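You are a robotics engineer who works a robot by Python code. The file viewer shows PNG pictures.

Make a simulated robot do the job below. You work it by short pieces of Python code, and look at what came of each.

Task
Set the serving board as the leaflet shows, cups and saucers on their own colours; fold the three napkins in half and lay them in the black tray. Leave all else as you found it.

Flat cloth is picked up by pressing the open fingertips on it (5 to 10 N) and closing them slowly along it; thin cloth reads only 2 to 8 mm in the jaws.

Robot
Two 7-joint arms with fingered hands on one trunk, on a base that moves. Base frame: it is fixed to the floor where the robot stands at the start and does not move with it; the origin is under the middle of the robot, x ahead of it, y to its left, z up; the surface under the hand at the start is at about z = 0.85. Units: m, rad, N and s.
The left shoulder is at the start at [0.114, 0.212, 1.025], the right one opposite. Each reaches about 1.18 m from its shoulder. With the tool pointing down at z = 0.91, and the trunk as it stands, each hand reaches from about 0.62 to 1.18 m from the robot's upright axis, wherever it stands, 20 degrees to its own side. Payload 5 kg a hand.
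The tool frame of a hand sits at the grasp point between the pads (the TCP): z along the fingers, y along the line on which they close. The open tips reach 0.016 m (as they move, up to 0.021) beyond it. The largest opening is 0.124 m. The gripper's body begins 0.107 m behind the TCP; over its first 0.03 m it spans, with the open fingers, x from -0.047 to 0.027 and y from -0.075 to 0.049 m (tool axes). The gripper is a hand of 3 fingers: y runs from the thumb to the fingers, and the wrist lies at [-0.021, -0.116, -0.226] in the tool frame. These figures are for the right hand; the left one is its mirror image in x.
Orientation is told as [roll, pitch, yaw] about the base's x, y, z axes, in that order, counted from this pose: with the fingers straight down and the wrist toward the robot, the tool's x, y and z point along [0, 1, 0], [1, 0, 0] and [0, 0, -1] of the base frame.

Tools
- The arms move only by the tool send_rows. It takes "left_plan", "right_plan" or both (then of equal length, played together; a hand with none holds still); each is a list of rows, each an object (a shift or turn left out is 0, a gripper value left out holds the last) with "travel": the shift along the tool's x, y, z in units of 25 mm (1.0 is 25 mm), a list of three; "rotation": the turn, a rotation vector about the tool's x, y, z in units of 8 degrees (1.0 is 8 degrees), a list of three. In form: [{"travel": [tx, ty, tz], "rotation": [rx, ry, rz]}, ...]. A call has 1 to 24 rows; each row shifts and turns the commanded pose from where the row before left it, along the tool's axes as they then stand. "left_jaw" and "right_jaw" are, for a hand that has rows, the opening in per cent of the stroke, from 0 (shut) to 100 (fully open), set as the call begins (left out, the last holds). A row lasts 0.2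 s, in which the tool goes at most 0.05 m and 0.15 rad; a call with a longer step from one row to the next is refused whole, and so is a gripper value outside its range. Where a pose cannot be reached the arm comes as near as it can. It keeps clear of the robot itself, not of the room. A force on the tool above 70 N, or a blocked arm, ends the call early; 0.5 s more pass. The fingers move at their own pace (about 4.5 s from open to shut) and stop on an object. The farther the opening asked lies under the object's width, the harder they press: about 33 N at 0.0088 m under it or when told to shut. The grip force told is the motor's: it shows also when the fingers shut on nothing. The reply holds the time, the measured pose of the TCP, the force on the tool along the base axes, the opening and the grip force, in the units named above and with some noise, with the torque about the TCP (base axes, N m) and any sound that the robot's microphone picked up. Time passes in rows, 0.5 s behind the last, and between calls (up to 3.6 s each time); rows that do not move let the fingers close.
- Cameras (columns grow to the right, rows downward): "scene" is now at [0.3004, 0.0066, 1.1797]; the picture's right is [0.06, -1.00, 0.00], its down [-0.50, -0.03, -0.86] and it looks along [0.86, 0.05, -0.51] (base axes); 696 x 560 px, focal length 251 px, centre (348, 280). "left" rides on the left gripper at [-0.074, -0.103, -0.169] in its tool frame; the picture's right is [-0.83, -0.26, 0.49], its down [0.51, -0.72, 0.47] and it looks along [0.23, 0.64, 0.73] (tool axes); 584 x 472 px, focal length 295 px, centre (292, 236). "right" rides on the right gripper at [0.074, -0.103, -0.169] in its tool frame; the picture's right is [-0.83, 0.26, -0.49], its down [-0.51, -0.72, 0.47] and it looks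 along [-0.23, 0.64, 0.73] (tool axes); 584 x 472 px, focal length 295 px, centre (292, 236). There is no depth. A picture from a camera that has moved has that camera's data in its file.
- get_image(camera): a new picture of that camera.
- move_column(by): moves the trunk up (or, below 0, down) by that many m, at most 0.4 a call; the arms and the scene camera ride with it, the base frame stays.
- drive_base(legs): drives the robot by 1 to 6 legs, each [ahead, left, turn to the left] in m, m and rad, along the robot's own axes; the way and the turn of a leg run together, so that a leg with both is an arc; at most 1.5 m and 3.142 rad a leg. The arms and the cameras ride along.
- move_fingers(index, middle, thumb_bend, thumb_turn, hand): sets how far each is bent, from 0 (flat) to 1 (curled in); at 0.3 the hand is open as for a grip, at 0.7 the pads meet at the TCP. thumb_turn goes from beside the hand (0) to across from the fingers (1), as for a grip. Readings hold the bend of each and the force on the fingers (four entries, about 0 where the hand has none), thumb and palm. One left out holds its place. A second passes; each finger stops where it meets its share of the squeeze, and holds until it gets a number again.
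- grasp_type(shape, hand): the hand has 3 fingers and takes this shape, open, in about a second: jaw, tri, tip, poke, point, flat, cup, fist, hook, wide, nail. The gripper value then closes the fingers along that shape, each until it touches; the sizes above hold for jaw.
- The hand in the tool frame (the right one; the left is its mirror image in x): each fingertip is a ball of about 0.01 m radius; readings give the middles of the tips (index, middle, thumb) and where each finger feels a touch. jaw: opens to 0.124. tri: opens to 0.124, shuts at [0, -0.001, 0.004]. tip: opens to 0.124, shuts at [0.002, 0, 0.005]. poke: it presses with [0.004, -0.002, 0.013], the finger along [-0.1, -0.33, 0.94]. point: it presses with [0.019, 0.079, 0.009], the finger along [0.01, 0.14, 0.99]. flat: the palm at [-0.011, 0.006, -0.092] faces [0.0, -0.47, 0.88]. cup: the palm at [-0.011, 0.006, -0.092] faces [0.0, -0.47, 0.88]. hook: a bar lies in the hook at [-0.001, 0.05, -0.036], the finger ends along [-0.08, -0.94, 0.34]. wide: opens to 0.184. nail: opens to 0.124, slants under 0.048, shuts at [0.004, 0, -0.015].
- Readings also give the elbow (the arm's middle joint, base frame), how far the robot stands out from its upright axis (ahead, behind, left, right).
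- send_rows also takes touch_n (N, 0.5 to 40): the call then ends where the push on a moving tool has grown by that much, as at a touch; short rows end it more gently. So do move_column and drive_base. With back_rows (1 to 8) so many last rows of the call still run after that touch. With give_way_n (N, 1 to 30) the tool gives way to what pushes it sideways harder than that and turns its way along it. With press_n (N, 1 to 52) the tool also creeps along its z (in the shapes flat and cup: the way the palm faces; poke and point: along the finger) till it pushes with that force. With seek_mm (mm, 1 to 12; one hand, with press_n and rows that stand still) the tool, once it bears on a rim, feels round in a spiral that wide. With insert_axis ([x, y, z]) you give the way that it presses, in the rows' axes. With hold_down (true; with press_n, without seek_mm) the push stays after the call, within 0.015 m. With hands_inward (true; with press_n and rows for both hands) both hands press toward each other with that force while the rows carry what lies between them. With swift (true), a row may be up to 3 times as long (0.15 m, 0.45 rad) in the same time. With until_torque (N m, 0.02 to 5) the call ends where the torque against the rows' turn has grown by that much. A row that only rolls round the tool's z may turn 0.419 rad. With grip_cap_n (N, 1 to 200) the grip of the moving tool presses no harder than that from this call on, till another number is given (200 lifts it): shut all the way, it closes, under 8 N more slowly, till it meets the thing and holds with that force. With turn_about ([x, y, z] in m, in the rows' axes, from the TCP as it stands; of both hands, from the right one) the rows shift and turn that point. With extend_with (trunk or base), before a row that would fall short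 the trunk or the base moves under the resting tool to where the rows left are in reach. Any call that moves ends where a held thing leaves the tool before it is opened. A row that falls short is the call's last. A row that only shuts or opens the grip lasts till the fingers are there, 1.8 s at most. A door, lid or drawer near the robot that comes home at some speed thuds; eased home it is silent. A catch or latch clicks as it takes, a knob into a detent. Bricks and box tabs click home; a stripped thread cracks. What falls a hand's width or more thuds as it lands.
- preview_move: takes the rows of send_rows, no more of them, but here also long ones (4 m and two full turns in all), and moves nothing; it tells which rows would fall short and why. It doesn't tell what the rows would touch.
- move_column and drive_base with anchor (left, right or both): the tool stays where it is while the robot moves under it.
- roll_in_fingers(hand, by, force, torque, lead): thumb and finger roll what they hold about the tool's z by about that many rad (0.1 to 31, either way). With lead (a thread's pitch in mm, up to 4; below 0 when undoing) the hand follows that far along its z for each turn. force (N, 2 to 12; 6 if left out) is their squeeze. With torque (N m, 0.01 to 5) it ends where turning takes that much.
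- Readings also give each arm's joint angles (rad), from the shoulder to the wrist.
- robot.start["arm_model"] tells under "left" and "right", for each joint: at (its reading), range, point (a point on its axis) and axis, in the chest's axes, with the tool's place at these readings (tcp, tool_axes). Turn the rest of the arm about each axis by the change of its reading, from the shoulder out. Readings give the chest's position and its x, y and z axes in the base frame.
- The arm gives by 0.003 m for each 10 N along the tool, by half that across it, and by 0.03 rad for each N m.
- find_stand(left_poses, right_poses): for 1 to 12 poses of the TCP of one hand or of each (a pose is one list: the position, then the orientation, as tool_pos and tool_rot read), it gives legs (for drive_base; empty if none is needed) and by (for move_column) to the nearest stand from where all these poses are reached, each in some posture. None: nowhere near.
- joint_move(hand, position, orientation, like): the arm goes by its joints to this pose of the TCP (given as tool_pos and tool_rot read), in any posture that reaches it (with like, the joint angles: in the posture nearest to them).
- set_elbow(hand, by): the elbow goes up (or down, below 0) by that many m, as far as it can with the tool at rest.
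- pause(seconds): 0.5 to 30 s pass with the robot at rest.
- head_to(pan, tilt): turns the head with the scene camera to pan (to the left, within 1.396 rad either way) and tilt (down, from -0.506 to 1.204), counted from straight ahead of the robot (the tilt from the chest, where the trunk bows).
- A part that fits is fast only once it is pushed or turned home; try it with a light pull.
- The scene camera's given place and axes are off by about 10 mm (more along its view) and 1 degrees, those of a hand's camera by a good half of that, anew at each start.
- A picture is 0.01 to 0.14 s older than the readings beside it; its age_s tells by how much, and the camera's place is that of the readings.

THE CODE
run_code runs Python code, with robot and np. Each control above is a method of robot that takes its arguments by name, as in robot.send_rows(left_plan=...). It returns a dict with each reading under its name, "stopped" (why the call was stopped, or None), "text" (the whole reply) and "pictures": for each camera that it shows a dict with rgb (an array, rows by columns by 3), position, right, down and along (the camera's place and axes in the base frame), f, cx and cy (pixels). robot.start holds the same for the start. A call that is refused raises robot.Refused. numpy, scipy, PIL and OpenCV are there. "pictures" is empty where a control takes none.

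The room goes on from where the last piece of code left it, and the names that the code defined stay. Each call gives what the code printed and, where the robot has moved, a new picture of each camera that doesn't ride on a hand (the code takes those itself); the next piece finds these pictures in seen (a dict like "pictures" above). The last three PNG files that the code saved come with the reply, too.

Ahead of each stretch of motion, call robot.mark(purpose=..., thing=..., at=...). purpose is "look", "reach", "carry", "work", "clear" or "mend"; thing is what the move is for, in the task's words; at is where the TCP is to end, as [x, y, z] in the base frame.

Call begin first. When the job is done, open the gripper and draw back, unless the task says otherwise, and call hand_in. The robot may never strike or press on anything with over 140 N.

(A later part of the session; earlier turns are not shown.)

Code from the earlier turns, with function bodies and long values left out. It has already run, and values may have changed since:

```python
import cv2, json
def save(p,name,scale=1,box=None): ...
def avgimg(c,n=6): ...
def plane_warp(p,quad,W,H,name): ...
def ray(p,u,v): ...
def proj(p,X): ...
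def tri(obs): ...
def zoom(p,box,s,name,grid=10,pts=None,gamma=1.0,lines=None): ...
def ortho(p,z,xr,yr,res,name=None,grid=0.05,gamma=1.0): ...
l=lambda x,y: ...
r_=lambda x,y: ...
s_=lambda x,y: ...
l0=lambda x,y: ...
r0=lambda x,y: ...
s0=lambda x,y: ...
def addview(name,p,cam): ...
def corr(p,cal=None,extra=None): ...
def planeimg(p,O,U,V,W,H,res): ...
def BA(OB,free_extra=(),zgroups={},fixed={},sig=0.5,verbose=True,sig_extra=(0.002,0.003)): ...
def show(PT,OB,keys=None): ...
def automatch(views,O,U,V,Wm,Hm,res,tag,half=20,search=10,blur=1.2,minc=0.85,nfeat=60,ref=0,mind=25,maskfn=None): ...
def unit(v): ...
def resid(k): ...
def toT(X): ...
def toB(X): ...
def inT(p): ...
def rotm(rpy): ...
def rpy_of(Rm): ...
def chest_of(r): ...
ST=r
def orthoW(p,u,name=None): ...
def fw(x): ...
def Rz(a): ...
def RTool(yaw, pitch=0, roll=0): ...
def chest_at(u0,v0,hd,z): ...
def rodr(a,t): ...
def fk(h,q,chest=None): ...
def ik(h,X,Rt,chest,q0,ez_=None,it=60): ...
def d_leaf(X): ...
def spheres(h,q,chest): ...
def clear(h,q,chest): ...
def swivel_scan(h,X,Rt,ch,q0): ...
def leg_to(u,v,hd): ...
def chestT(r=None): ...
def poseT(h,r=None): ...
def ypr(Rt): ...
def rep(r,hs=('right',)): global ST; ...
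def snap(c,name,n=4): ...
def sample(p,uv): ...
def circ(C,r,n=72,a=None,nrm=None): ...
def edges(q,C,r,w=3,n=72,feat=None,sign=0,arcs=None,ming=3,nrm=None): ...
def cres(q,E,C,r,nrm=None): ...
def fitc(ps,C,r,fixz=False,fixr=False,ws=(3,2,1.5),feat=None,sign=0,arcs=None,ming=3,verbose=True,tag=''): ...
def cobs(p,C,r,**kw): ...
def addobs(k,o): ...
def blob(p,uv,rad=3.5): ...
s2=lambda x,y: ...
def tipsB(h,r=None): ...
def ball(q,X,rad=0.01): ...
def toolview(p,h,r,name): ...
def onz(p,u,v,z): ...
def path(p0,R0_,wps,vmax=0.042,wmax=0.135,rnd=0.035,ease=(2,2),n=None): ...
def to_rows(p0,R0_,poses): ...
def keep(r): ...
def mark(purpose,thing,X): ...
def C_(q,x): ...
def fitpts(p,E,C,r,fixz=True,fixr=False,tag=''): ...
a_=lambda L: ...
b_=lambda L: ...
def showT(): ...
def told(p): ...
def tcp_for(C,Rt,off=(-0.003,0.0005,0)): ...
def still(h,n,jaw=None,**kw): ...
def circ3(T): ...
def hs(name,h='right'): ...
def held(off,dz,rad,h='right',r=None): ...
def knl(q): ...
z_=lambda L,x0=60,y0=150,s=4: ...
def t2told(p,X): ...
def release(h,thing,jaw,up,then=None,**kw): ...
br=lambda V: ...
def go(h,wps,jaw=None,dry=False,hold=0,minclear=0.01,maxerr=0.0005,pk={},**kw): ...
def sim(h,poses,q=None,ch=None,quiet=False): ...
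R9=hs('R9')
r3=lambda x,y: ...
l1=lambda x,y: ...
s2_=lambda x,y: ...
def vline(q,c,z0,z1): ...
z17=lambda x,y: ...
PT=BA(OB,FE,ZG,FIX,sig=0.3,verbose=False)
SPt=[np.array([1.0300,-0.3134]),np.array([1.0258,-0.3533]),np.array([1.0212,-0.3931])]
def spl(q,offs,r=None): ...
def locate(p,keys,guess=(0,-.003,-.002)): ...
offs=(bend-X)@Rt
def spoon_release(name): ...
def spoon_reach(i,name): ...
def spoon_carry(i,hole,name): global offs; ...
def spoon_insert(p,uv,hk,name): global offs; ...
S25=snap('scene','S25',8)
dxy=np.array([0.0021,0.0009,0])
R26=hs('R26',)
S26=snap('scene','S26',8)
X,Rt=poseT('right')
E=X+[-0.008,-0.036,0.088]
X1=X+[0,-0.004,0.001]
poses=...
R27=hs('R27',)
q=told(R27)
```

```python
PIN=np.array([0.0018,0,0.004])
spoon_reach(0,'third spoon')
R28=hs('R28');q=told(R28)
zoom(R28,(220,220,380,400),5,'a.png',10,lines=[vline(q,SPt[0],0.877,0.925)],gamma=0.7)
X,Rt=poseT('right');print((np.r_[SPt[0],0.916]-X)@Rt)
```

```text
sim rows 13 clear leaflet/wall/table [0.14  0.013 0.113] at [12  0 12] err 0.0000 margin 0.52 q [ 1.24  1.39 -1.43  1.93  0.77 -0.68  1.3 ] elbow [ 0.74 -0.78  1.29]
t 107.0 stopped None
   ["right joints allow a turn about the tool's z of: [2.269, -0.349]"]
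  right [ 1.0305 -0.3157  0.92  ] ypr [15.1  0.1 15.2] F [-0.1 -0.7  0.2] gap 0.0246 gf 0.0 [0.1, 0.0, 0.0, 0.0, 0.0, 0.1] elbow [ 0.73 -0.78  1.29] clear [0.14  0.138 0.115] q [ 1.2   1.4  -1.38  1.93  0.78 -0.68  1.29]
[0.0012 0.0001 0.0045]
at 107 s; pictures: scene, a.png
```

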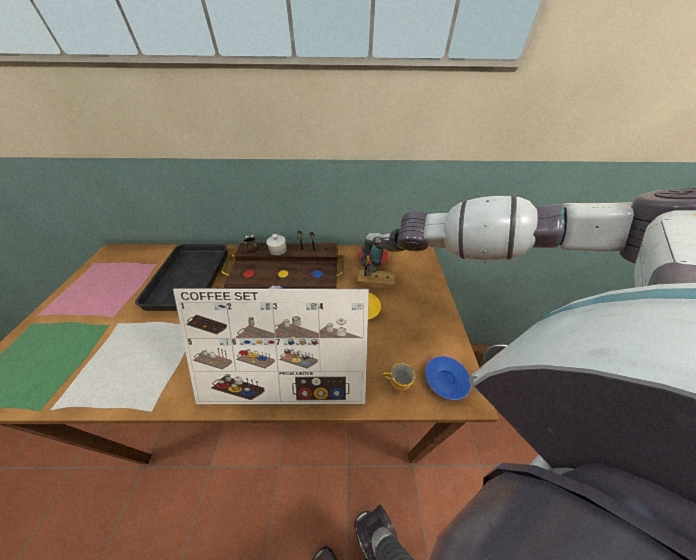

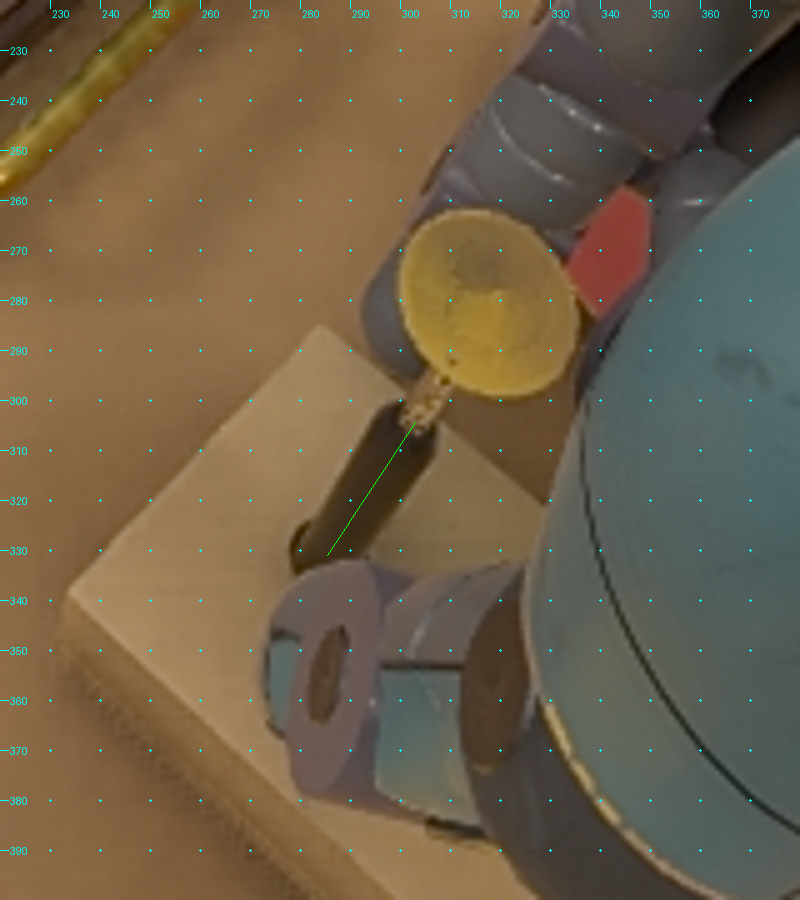

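```python
still('right',4,jaw=0,grip_cap_n=9);print(ST.get('right_touch'))
T=ST['right_touch'];assert T[0] is not None and T[2] is not None and T[0][1]-T[2][1]>0.007 and ST['right_finger forces'][0]>4
spoon_carry(0,[1.1682,-0.1657],'third spoon')
R29=hs('R29');q=told(R29)
zoom(R29,(220,220,380,400),6,'a.png',10,lines=[spl(q,offs),C_(q,[1.1682,-0.1657,.883,.0055])],gamma=0.7)
zoom(R29,(262,325,292,355),24,'b.png',5,gamma=0.6)
```

```text
t 109.0 stopped None
   ["right joints allow a turn about the tool's z of: [2.269, -0.349]"]
  right [ 1.0304 -0.3157  0.92  ] ypr [15.1  0.1 15.1] F [-0.1 -0.5  0.1] gap 0.0041 gf 8.7 [8.7, 0.0, 0.1, 0.0, 8.8, 0.1] elbow [ 0.73 -0.78  1.29] clear [0.14  0.137 0.114] q [ 1.2   1.4  -1.38  1.93  0.78 -0.69  1.29]
  tips [[0.0027, 0.0107, 0.0049], [-0.0132, -0.0051, -0.0691], [-0.0002, -0.0127, 0.003]]
[[0.0018, 0.0048, 0.0051], None, [0.0007, -0.0049, 0.0036]]
[-0.0144  0.0003  0.0619]
  sim rows 12 clear leaflet/wall/table [ 0.14  -0.002  0.121] at [ 0 11  0] err 0.0000 margin 0.54 q [ 1.38  1.04 -1.33  1.48  1.12 -0.77  0.82] elbow [ 0.82 -0.64  1.25]
t 111.8 stopped None
   ["right joints allow a turn about the tool's z of: [2.618, -1.92]"]
  right [ 1.1687 -0.183   0.9632] ypr [21.8  0.2 15. ] F [ 0.3 -0.6  0.1] gap 0.0039 gf 8.3 [9.1, 0.1, 0.1, 0.1, 9.1, 0.0] elbow [ 0.82 -0.64  1.25] clear [ 0.208 -0.001  0.157] q [ 1.4   1.04 -1.35  1.48  1.13 -0.76  0.83]
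[[0.0018, 0.005, 0.005], None, [0.0016, -0.0056, 0.0033]] [[0.0027, 0.0107, 0.0049], [-0.0116, -0.0026, -0.071], [-0.0002, -0.0127, 0.003]]
at 112 s; pictures: scene, a.png, b.png
```

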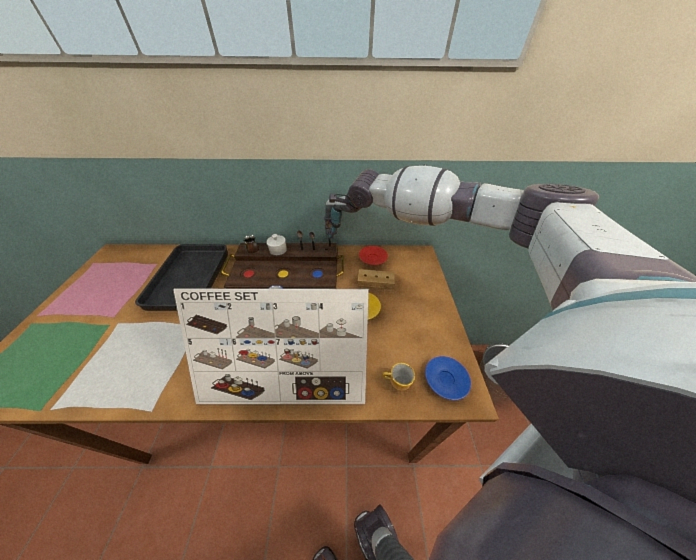

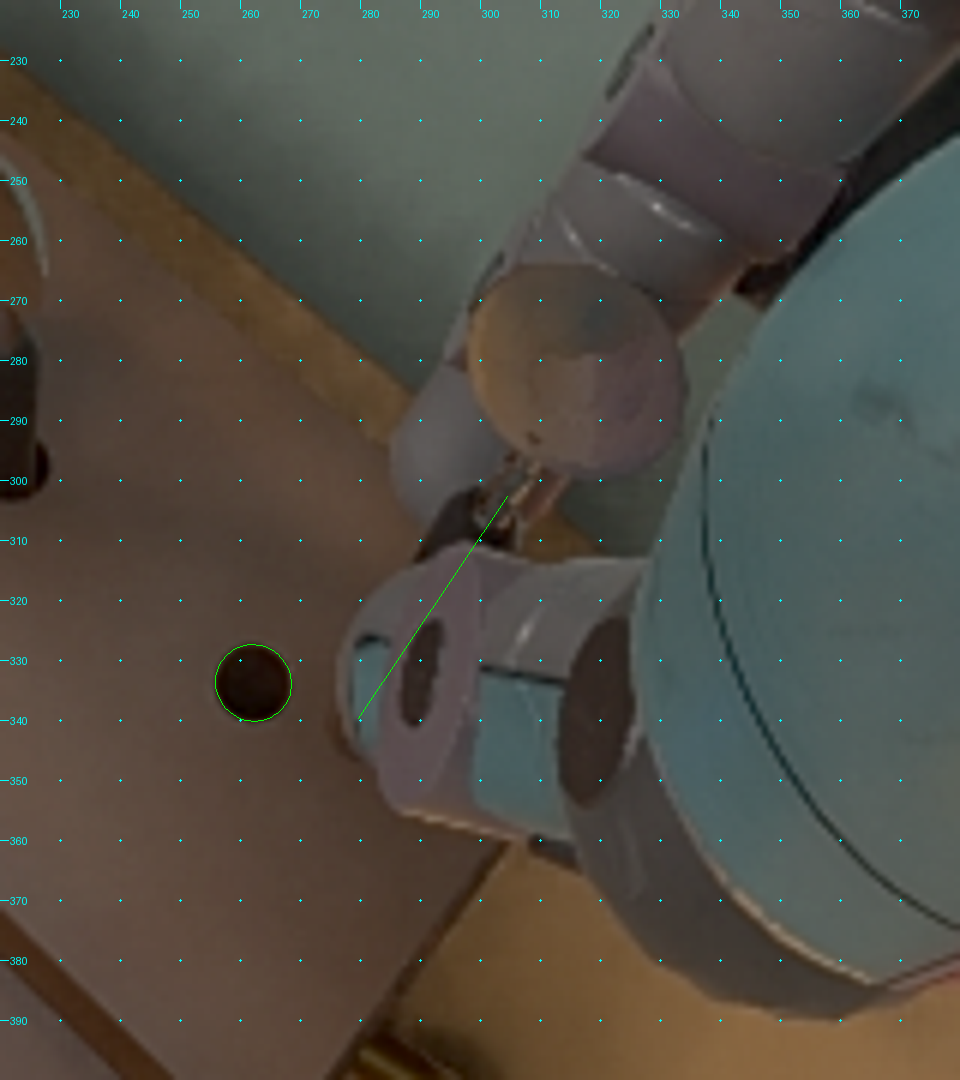

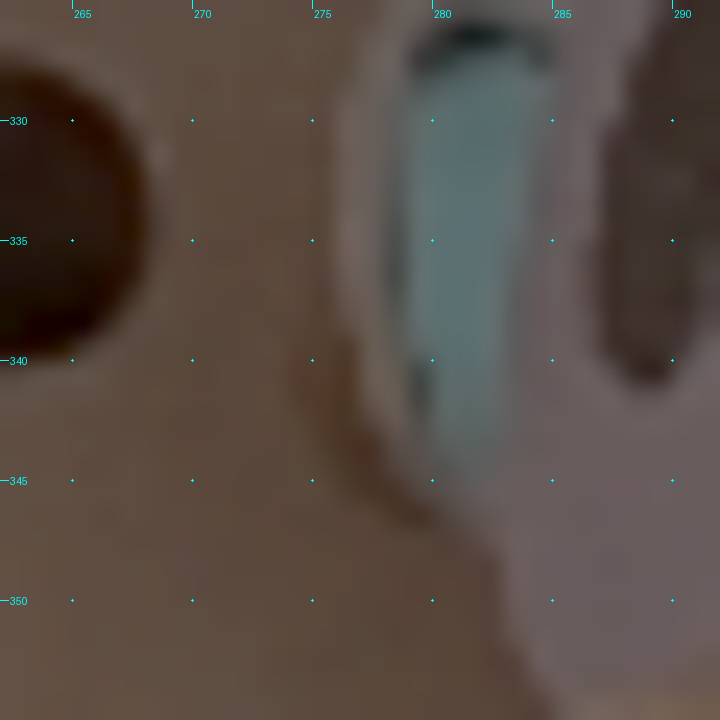

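```python
X,Rt=poseT('right');offs=offs+np.array([0,0,0.002])@Rt
spoon_insert(R29,(280.2,341.0),'h3','third spoon')
R30=hs('R30');q=told(R30)
zoom(R30,(220,220,380,400),5,'a.png',10,lines=[spl(q,offs),C_(q,[1.1682,-0.1657,.883,.0055])],gamma=0.7)
```

```text
pred [ 1.168  -0.181   0.9017] seen [ 1.1671 -0.1819  0.9007]
h3 circle [ 1.168  -0.1657  0.8831  0.0055] n [72] med res [0.1]
[0.0009 0.0162 0.    ]
  sim rows 14 clear leaflet/wall/table [ 0.188 -0.003  0.105] at [13  5 13] err 0.0000 margin 1.04 q [ 1.35  0.99 -1.37  1.41  1.08 -0.7   0.85] elbow [ 0.83 -0.62  1.23]
t 115.1 stopped stopped in row 14 (right hand): the force on the tool changed by as much as was asked; the commanded pose now lies on the row's line, as far along as the tool got
   ["right joints allow a turn about the tool's z of: [2.443, -1.745]", "stopped in row 14 (right hand): the force on the tool changed by as much as was asked; the commanded pose now lies on the row's line, as far along as the tool got"]
  right [ 1.1701 -0.167   0.9201] ypr [21.8  0.1 15.1] F [-0.2 -0.8  0.7] gap 0.0039 gf 8.9 [9.2, 0.0, 0.0, 0.0, 9.2, 0.1] elbow [ 0.83 -0.62  1.23] clear [ 0.19  -0.003  0.113] q [ 1.36  0.99 -1.37  1.42  1.09 -0.71  0.85]
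[ 1.1685 -0.1658  0.8576  0.    ] [[0.0023, 0.0051, 0.0045], None, [0.0021, -0.005, 0.0037]]
at 115 s; pictures: scene, a.png
```

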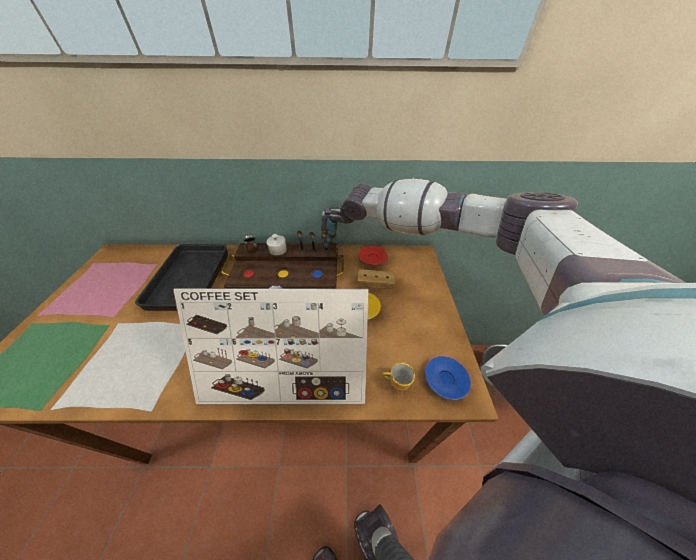

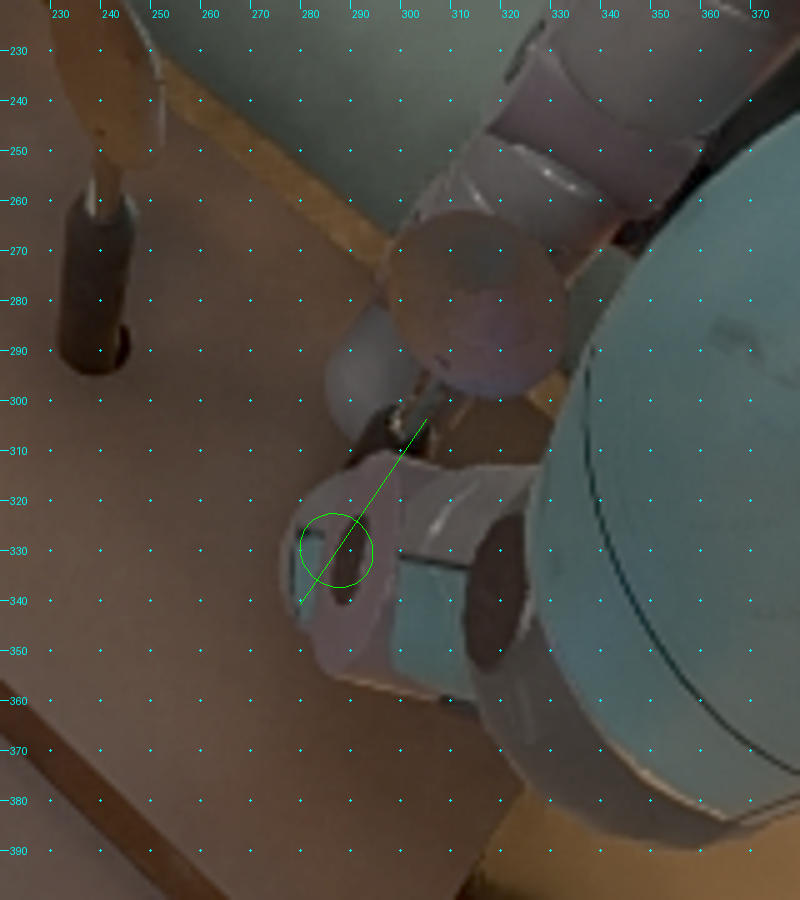

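```python
X,Rt=poseT('right');E=np.array([1.11,-0.25,1.02]);mark('clear','third spoon',E)
poses=[(X,Rt)]+path(X,Rt,[(X+[-0.006,-0.032,0.07],Rt),(E,RTool(32,0,8))],vmax=0.025,rnd=0.02,ease=(2,0))
rep(robot.send_rows(right_plan=to_rows(X,Rt,poses),right_jaw=24.0))
R31=hs('R31');q=told(R31)
zoom(R31,(60,100,340,330),5,'a.png',20,lines=[vline(q,toT(PT[k])[:2]+[0,-.0025],.883,.927) for k in['h1','h2','h3']],gamma=0.7)
X,Rt=poseT('right');BS=np.array([0.661,-0.514])
for yw in (57,70,135):
    Rg=RTool(yw);G=tcp_for(np.r_[BS,0.869],Rg)
    print(yw);sim('right',path(X,Rt,[([0.86,-0.48,0.99],RTool((yw+40)/2+10)),(G+[0,0,0.045],Rg),(G,Rg)]))
```

```text
t 118.7 stopped None
   ["right joints allow a turn about the tool's z of: [2.618, -3.142]"]
  right [ 1.11   -0.2497  1.0196] ypr [31.9 -0.1  7.7] F [ 0.3 -0.7 -0.4] gap 0.0273 gf 0.0 [0.0, 0.0, 0.0, 0.1, 0.0, 0.1] elbow [ 0.79 -0.72  1.29] clear [0.228 0.062 0.214] q [ 1.44  1.23 -1.35  1.72  1.18 -0.85  0.65]
57
  sim rows 17 clear leaflet/wall/table [0.146 0.072 0.065] at [ 4  0 16] err 0.0000 margin 0.01 q [ 1.6   2.1  -2.32  2.45  0.55 -0.31  0.37] elbow [ 0.44 -0.92  1.37]
70
  sim rows 17 clear leaflet/wall/table [0.149 0.072 0.065] at [12  0 16] err 0.0000 margin 0.05 q [ 1.39  2.01 -2.15  2.41  0.98 -0.2  -0.13] elbow [ 0.49 -0.91  1.4 ]
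135
  sim rows 17 clear leaflet/wall/table [0.142 0.072 0.065] at [11  0 16] err 0.0000 margin 0.22 q [ 1.17  1.79 -1.76  2.25  1.97 -0.81 -1.77] elbow [ 0.6  -0.88  1.39]
at 119 s; pictures: scene, a.png
```

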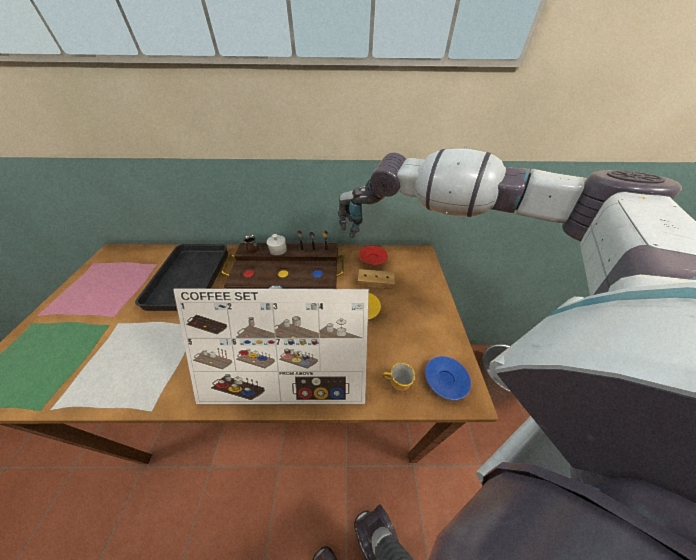

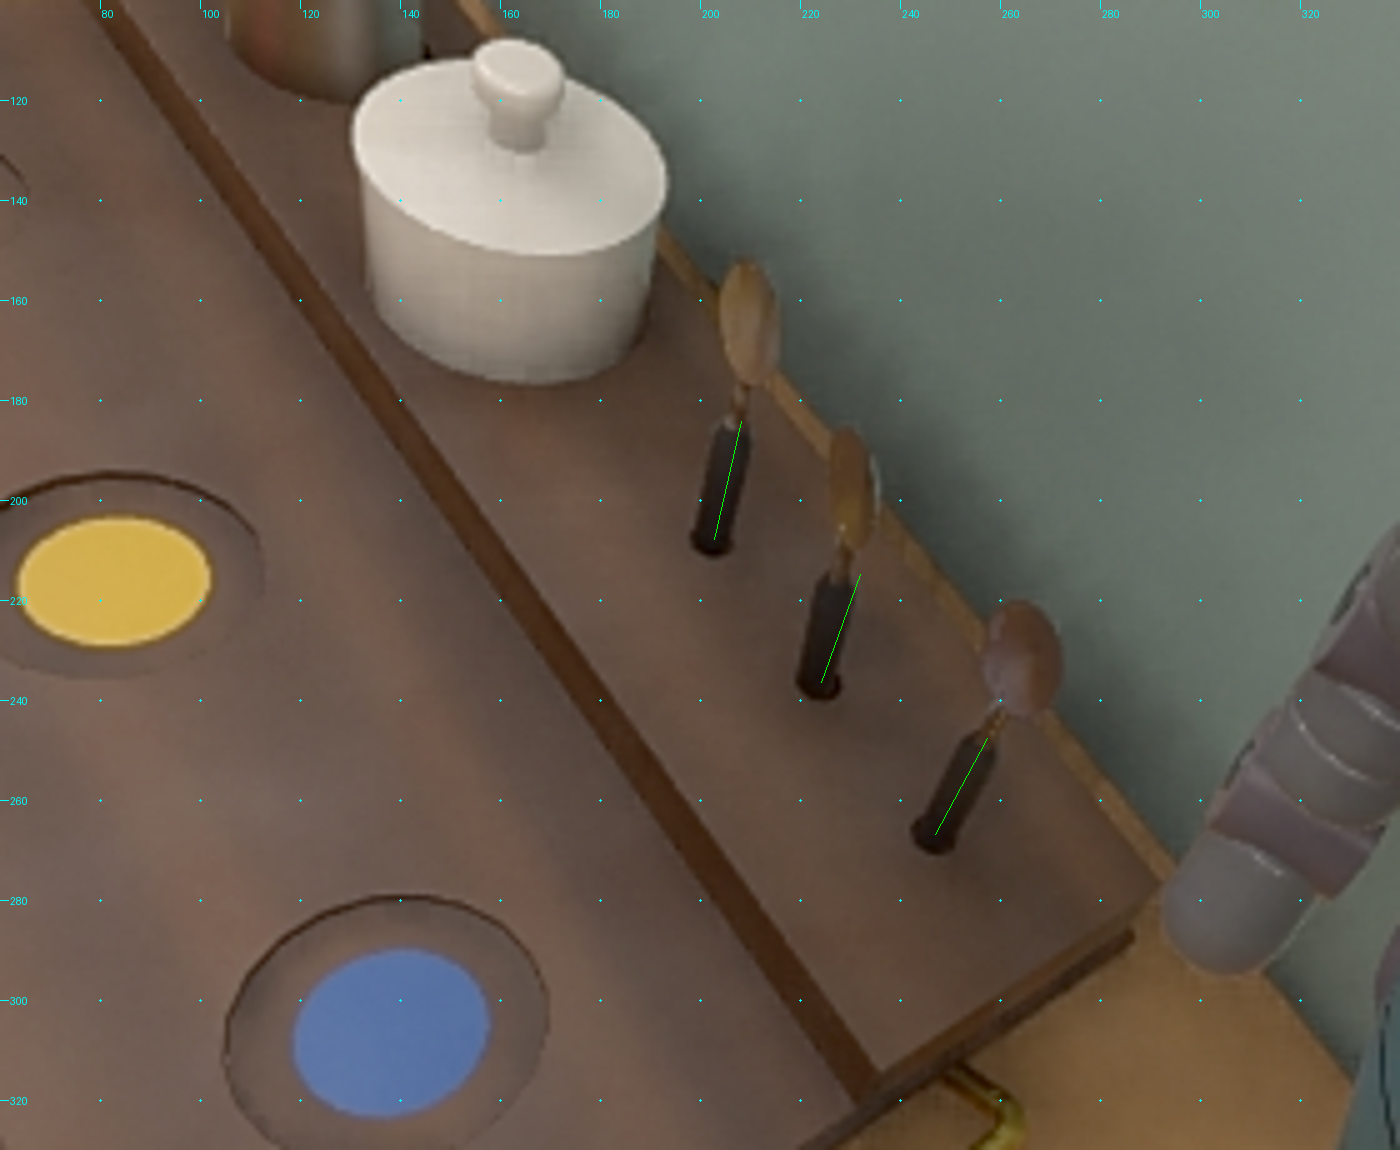

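```python
Rg=RTool(135);G=tcp_for(np.r_[BS,0.869],Rg,(-0.002,0,0))
mark('reach','blue saucer',G+[0,0,0.045])
rep(robot.grasp_type(shape='jaw',hand='right'))
W=[([0.88,-0.47,1.01],RTool(90)),(G+[0.02,0,0.09],Rg),(G+[0,0,0.045],Rg)]
poses=go('right',W,dry=True);qq=np.array(ST['right_joint angles']);o=[]
for X,Rt in poses: qq,_=ik('right',X,Rt,chestT(),qq);o.append(qq[4:])
print(np.round(o,2).T)
go('right',W,jaw=100)
R32=hs('R32');q=told(R32)
zoom(R32,(0,0,584,472),2,'r.png',50,lines=[C_(q,np.r_[BS,.868,.058])],gamma=0.8)
```

```text
t 119.6 stopped None
  right [ 1.1098 -0.2499  1.02  ] ypr [31.9 -0.1  7.8] F [ 0.2 -0.4 -0.3] gap 0.1197 gf 0.0 [0.0, 0.0, 0.0, 0.0, 0.0, 0.0] elbow [ 0.79 -0.72  1.29] clear [0.229 0.062 0.216] q [ 1.44  1.23 -1.35  1.72  1.18 -0.85  0.64]
  sim rows 17 clear leaflet/wall/table [0.137 0.073 0.11 ] at [11  0 16] err 0.0000 margin 0.20 q [ 1.23  1.86 -1.71  2.31  1.99 -0.9  -1.73] elbow [ 0.57 -0.89  1.4 ]
[[ 1.21  1.27  1.38  1.51  1.64  1.78  1.9   2.    2.08  2.12  2.14  2.14  2.12  2.1   2.04  2.01  1.99]
 [-0.83 -0.79 -0.75 -0.71 -0.7  -0.7  -0.72 -0.75 -0.8  -0.84 -0.88 -0.92 -0.95 -0.98 -0.98 -0.93 -0.9 ]
 [ 0.59  0.47  0.27  0.06 -0.17 -0.4  -0.63 -0.85 -1.04 -1.19 -1.32 -1.43 -1.54 -1.63 -1.71 -1.73 -1.73]]
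  sim rows 17 clear leaflet/wall/table [0.137 0.073 0.11 ] at [11  0 16] err 0.0000 margin 0.20 q [ 1.23  1.86 -1.71  2.31  1.99 -0.9  -1.73] elbow [ 0.57 -0.89  1.4 ]
t 123.5 stopped None
   ["right joints allow a turn about the tool's z of: [0.873, -1.92]"]
  right [ 0.6595 -0.5161  0.914 ] ypr [135.    0.1  -0.2] F [ 0.4 -0.6  0.1] gap 0.1172 gf 0.0 [0.1, 0.0, 0.0, 0.1, 0.1, 0.0] elbow [ 0.57 -0.89  1.41] clear [0.169 0.42  0.11 ] q [ 1.23  1.87 -1.72  2.31  1.99 -0.89 -1.74]
at 126 s; pictures: scene, r.png
```

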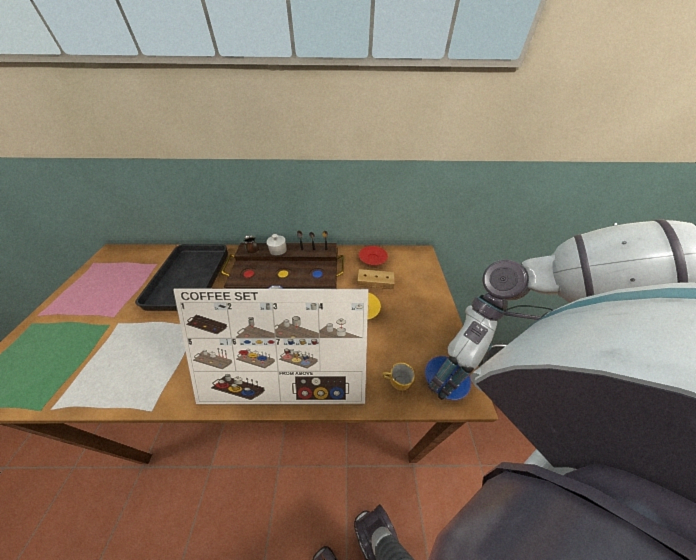

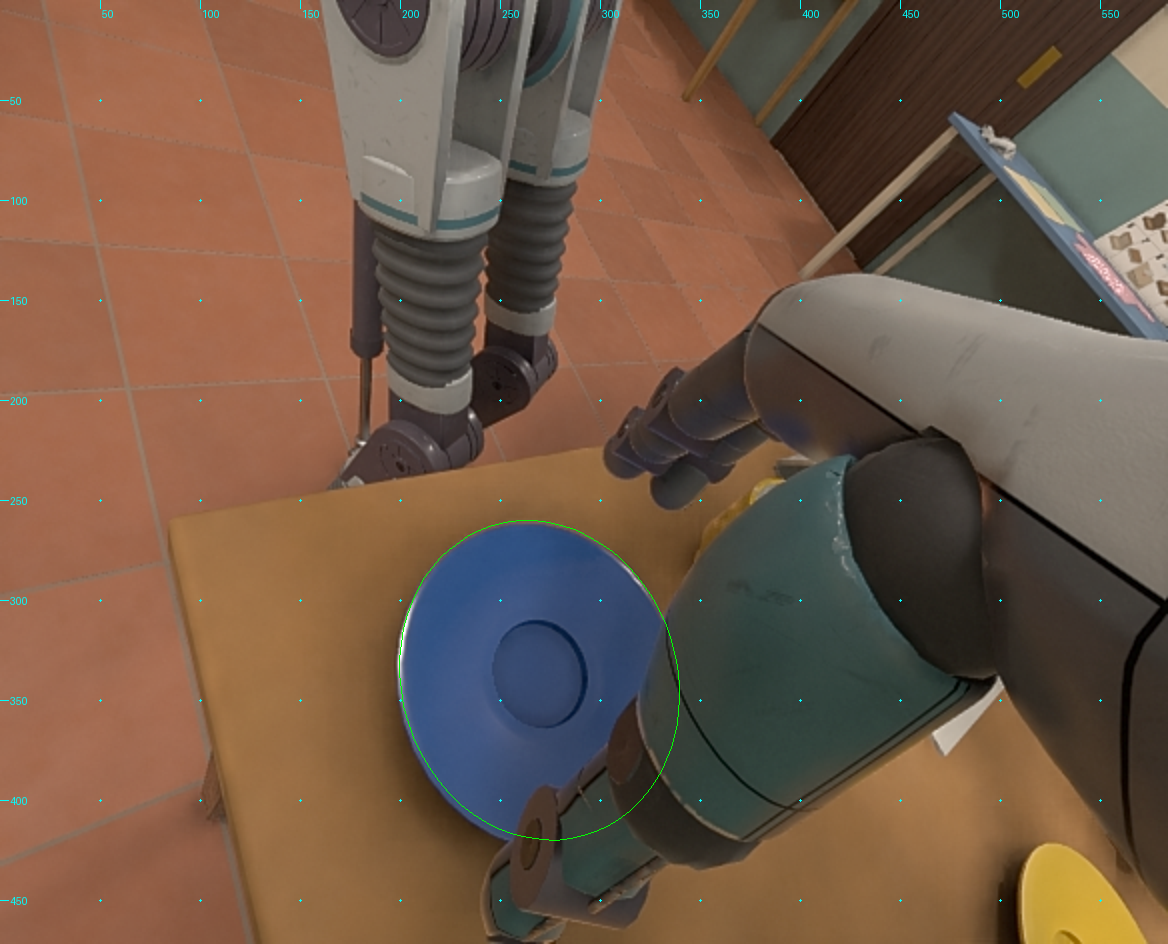

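```python
bl=lambda V:V[...,2]-V[...,0]
x=fitc([q],np.r_[BS,.868],.058,fixz=True,ws=(3,2,1.5),arcs=[(100,310)],tag='blue saucer')
x2=fitc([q],np.r_[x[:2],.862],.021,fixz=True,ws=(3,2,1.5),tag='well')
print(ST['right_fingertips'],ST['right_bend'])
pv=robot.preview_move(right_plan=[{}]);print(pv['text'])
T=np.array(json.loads(pv['text'].split('(base frame): ')[1].split('\n')[0]));X,Rt=poseT('right');print((toT(T)-X)@Rt)
zoom(R32,(180,190,400,472),4,'r.png',20,lines=[C_(q,x),C_(q,x2)],gamma=0.7)
```

```text
blue saucer circle [ 0.6626 -0.5148  0.868   0.0584] n [42] med res [0.11]
well circle [ 0.6628 -0.5177  0.862   0.0201] n [72] med res [0.12]
[[0.0086, 0.0724, 0.004], [-0.0148, 0.071, 0.0048], [0.0002, -0.072, 0.002]] [0.3, 0.3, 0.33, 0.97]
every row is in reach
right fingertips at the last pose, as now bent (base frame): [[0.68, -0.35, 0.91], [0.693, -0.33, 0.909], [0.804, -0.424, 0.912]]
[[ 0.0086  0.0721  0.0038]
 [-0.0152  0.0726  0.0049]
 [ 0.0002 -0.072   0.0021]]
at 128 s; pictures: scene, r.png
```

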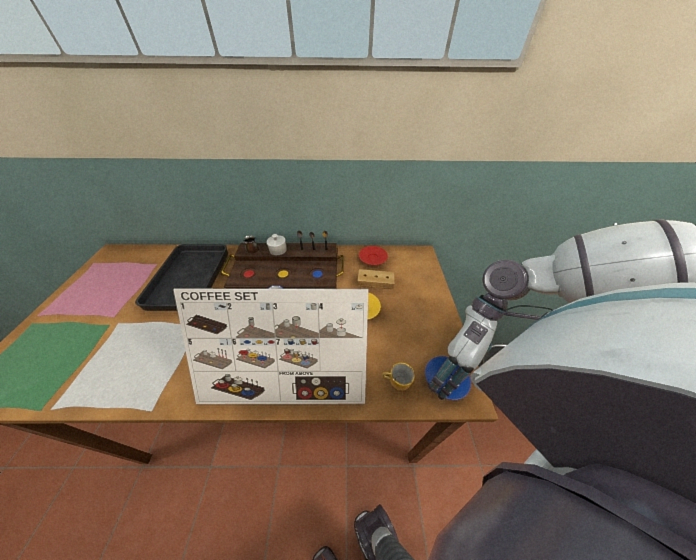

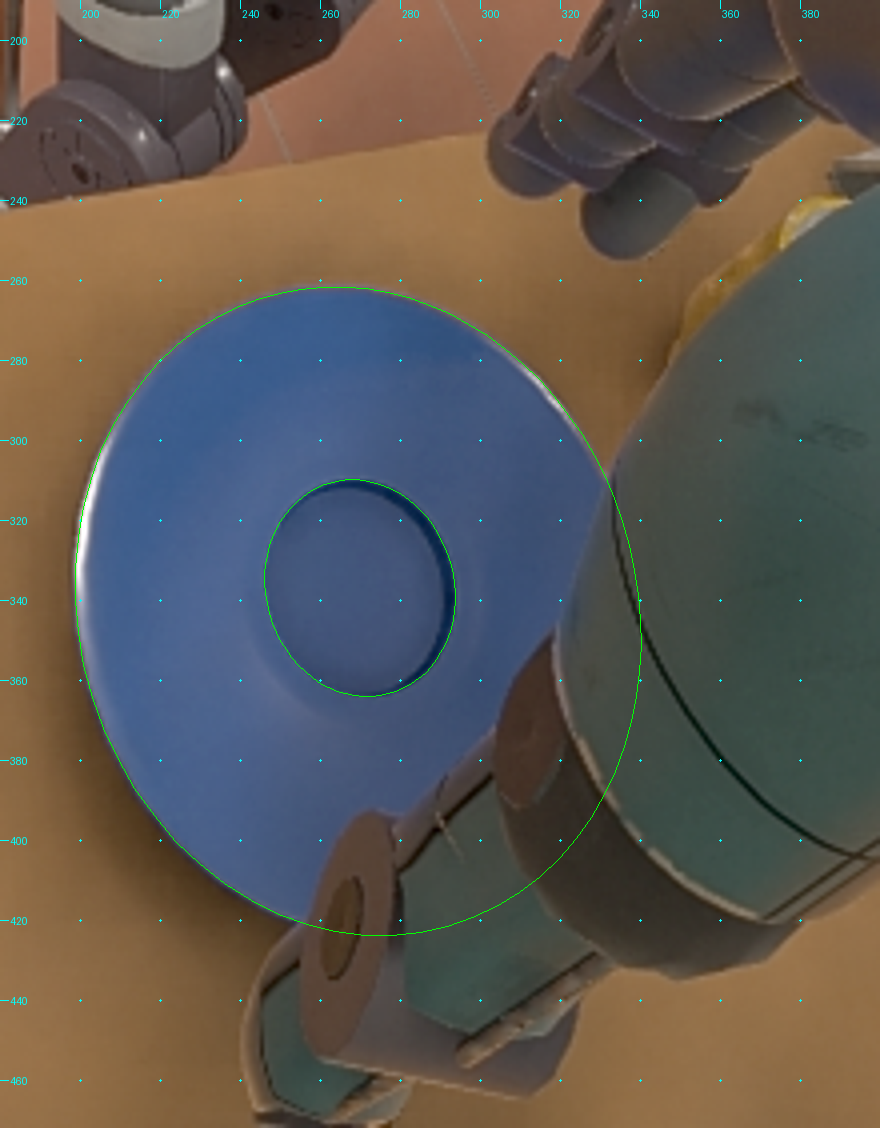

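```python
def grab_saucer(C,Rg,name,z=0.870):
    G=tcp_for(np.r_[C[:2],z],Rg,(-0.002,0.0003,0));mark('reach',name,G)
    X,Rt=poseT('right')
    r=go('right',[(G+[0,0,0.025],Rg),(G,Rg)],pk=dict(vmax=0.012,rnd=0.01,ease=(1,2)))
    assert abs(ST['right_force'][2])<2.5 and max(ST['right_finger forces'])<1
    still('right',3,jaw=0,grip_cap_n=12);print(ST.get('right_touch'))
grab_saucer([0.6626,-0.5152],Rg,'blue saucer')
R33=hs('R33');q=told(R33)
x=fitc([q],[0.6626,-0.515,.869],.058,fixz=True,ws=(3,2,1.5),arcs=[(120,290)],tag='blue saucer')
zoom(R33,(180,190,400,472),4,'r.png',20,lines=[C_(q,x)],gamma=0.7)
```

```text
sim rows 6 clear leaflet/wall/table [0.165 0.418 0.066] at [5 2 5] err 0.0000 margin 0.21 q [ 1.2   1.79 -1.78  2.25  1.97 -0.82 -1.77] elbow [ 0.6  -0.88  1.39]
t 130.0 stopped None
   ["right joints allow a turn about the tool's z of: [0.873, -2.269]"]
  right [ 0.6617 -0.5167  0.8702] ypr [135.   -0.3   0.2] F [ 0.4 -0.4 -0.1] gap 0.1172 gf 0.0 [0.0, 0.1, 0.0, 0.0, 0.1, 0.1] elbow [ 0.6  -0.88  1.39] clear [0.166 0.417 0.066] q [ 1.19  1.79 -1.77  2.24  1.98 -0.82 -1.78]
t 131.7 stopped None
   ["right joints allow a turn about the tool's z of: [0.873, -2.269]"]
  right [ 0.6615 -0.5166  0.8704] ypr [134.9  -0.3   0.2] F [ 0.3 -0.5 -0.1] gap 0.1089 gf 12.4 [8.2, 3.8, 0.0, 0.0, 12.1, 0.0] elbow [ 0.6  -0.88  1.39] clear [0.165 0.417 0.067] q [ 1.19  1.79 -1.77  2.24  1.98 -0.82 -1.78]
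  tips [[0.0094, 0.0639, 0.005], [-0.0163, 0.0658, 0.0049], [0.0, -0.0625, 0.0038]]
[[0.0077, 0.0567, 0.003], [-0.0131, 0.0598, 0.003], [0.001, -0.0551, 0.001]]
blue saucer circle [ 0.6611 -0.5142  0.869   0.0579] n [33] med res [0.11]
at 132 s; pictures: scene, r.png
```

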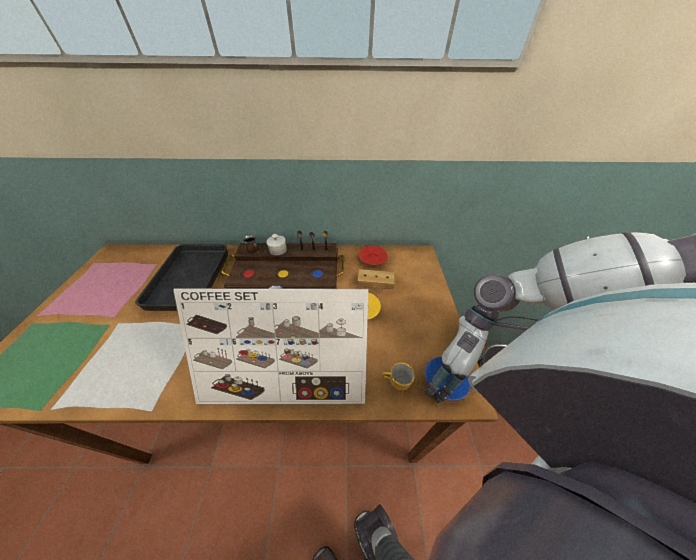

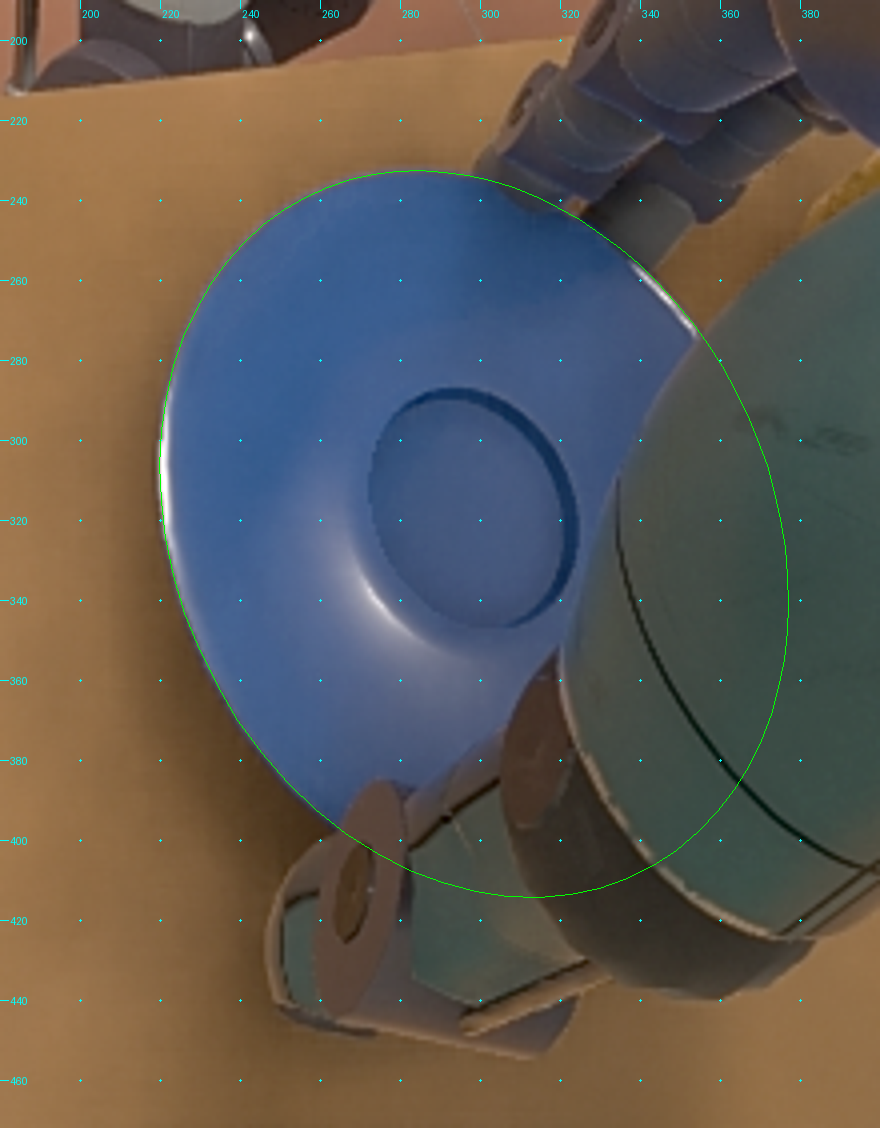

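```python
q9=told(R9);print('block edge',onz(q9,60+455/4,150+130/4,0.882),onz(q9,60+722/4,150+1287/4,0.882))
X,Rt=poseT('right');offc=(x[:3]-X)@Rt;print(offc,circ3(ST['right_touch']))
Rp=RTool(58);DOT={'blu':np.array([1.0550,-0.1384]),'yel':np.array([1.0546,-0.0106]),'red':np.array([1.0542,0.1170])}
Gp=tcp_for(np.r_[DOT['blu'],0.898],Rp,offc)
mark('carry','blue saucer',Gp)
go('right',[(X+[0.005,-0.003,0.06],Rt),([0.88,-0.44,0.975],RTool(100)),([1.04,-0.19,0.965],Rp),(Gp+[0,0,0.03],Rp),(Gp,Rp)],pk=dict(vmax=0.036,wmax=0.12,ease=(3,2)))
print(ST.get('right_touch'))
R34=hs('R34');q=told(R34)
zoom(R34,(0,0,584,472),2,'r.png',50,lines=[C_(q,held(offc,0,.058))]+[C_(q,np.r_[DOT[k],.8565,.018]) for k in DOT],gamma=0.7)
```

```text
block edge [1.1233 0.1837 0.882 ] [ 1.1238 -0.0506  0.882 ]
[-0.0014  0.002   0.0014] (array([-0.0111,  0.0017]), np.float64(0.05810627077536666))
  sim rows 21 clear leaflet/wall/table [0.12  0.136 0.075] at [14 20  0] err 0.0000 margin 0.22 q [ 1.38  1.02 -1.48  1.64  1.15 -0.69  0.29] elbow [ 0.82 -0.63  1.24]
t 136.3 stopped None
   ["right joints allow a turn about the tool's z of: [2.793, -2.967]"]
  right [ 1.0516 -0.1387  0.8997] ypr [58.2  0.  -0.1] F [-0.1 -0.6 -1.1] gap 0.1086 gf 11.5 [8.4, 3.9, 0.1, 0.0, 12.3, 0.0] elbow [ 0.83 -0.63  1.24] clear [0.144 0.138 0.096] q [ 1.4   1.02 -1.49  1.64  1.15 -0.69  0.3 ]
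[[0.0076, 0.0571, 0.0024], [-0.0133, 0.0598, 0.0034], [0.0022, -0.0546, 0.0011]]
at 136 s; pictures: scene, r.png
```

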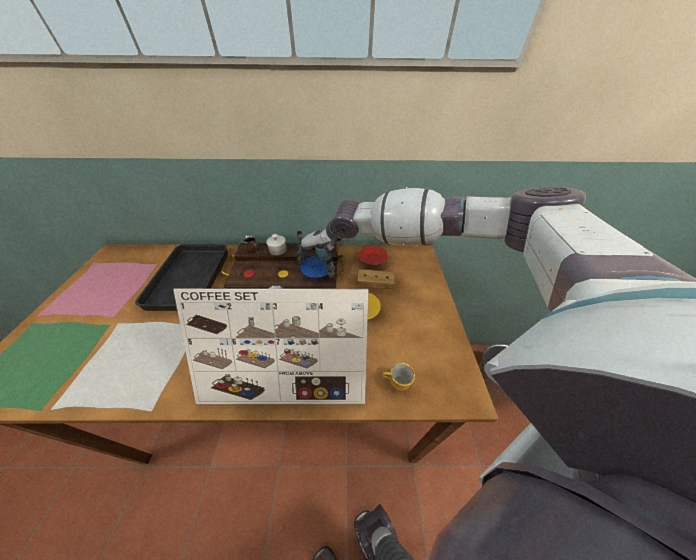

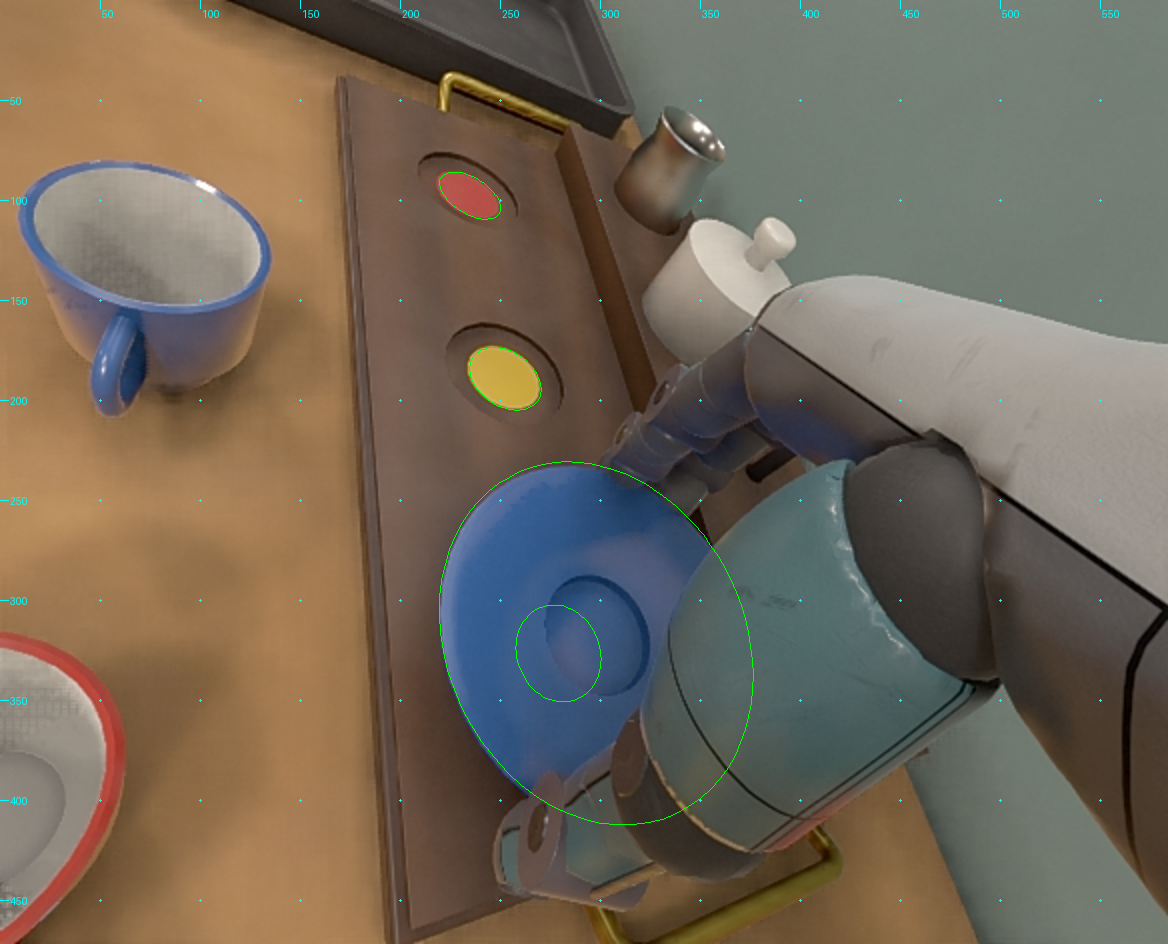

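```python
def saucer_down(p,key,ref,name,arcs=[(70,230)],dh=None):
    global offc
    q=told(p);X,Rt=poseT('right');f0=held(offc,0,.058)
    f=fitc([q],f0[:3],.058,fixz=True,fixr=True,ws=(3,2,1.5),arcs=arcs,tag='saucer');print('pred',f0)
    sh=np.zeros(2)
    if ref:
        d=fitc([q],np.r_[DOT[ref],.8565],.018,fixz=True,ws=(3,2,1.5),tag=ref);sh=d[:2]-DOT[ref]
    if dh is not None: sh=np.array(dh)
    offc=(f[:3]-X)@Rt;dxy=np.r_[DOT[key]+sh-f[:2],0];print('shift',dxy);assert np.linalg.norm(dxy)<0.006
    dz=f[2]-0.869
    mark('carry',name,X+dxy+[0,0,-dz+0.007])
    go('right',[(X+dxy+[0,0,-0.008],Rt),(X+dxy+[0,0,-dz],Rt)],pk=dict(vmax=0.004,rnd=0.004,ease=(0,0)),touch_n=4)
    print(held(offc,0,0),ST.get('right_touch'))
saucer_down(R34,'blu','yel','blue saucer')
R35=hs('R35');q=told(R35)
zoom(R35,(160,150,400,472),4,'r.png',20,lines=[C_(q,held(offc,0,.058))],gamma=0.7)
```

```text
saucer circle [ 1.054  -0.1393  0.8983  0.058 ] n [30] med res [0.18]
pred [ 1.0539 -0.1378  0.8983  0.058 ]
yel circle [ 1.0538 -0.01    0.8565  0.018 ] n [72] med res [0.11]
shift [0.0001 0.0015 0.    ]
  sim rows 8 clear leaflet/wall/table [0.138 0.138 0.066] at [7 4 7] err 0.0000 margin 0.88 q [ 1.36  1.   -1.5   1.61  1.13 -0.65  0.3 ] elbow [ 0.83 -0.63  1.23]
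t 138.3 stopped stopped in row 8 (right hand): the force on the tool changed by as much as was asked; the commanded pose now lies on the row's line, as far along as the tool got
   ["right joints allow a turn about the tool's z of: [2.793, -2.967]", "stopped in row 8 (right hand): the force on the tool changed by as much as was asked; the commanded pose now lies on the row's line, as far along as the tool got"]
  right [ 1.0518 -0.1373  0.8783] ypr [58.2  0.  -0.1] F [ 0.1 -0.9 -0.1] gap 0.1088 gf 11.6 [8.1, 4.5, 0.1, 0.1, 11.4, 0.1] elbow [ 0.83 -0.63  1.24] clear [0.14  0.138 0.073] q [ 1.38  1.   -1.52  1.61  1.14 -0.65  0.3 ]
[ 1.0542 -0.1379  0.8769  0.    ] [[0.0067, 0.0567, 0.0017], [-0.012, 0.0592, 0.0025], [0.0013, -0.0551, 0.001]]
at 138 s; pictures: scene, r.png
```

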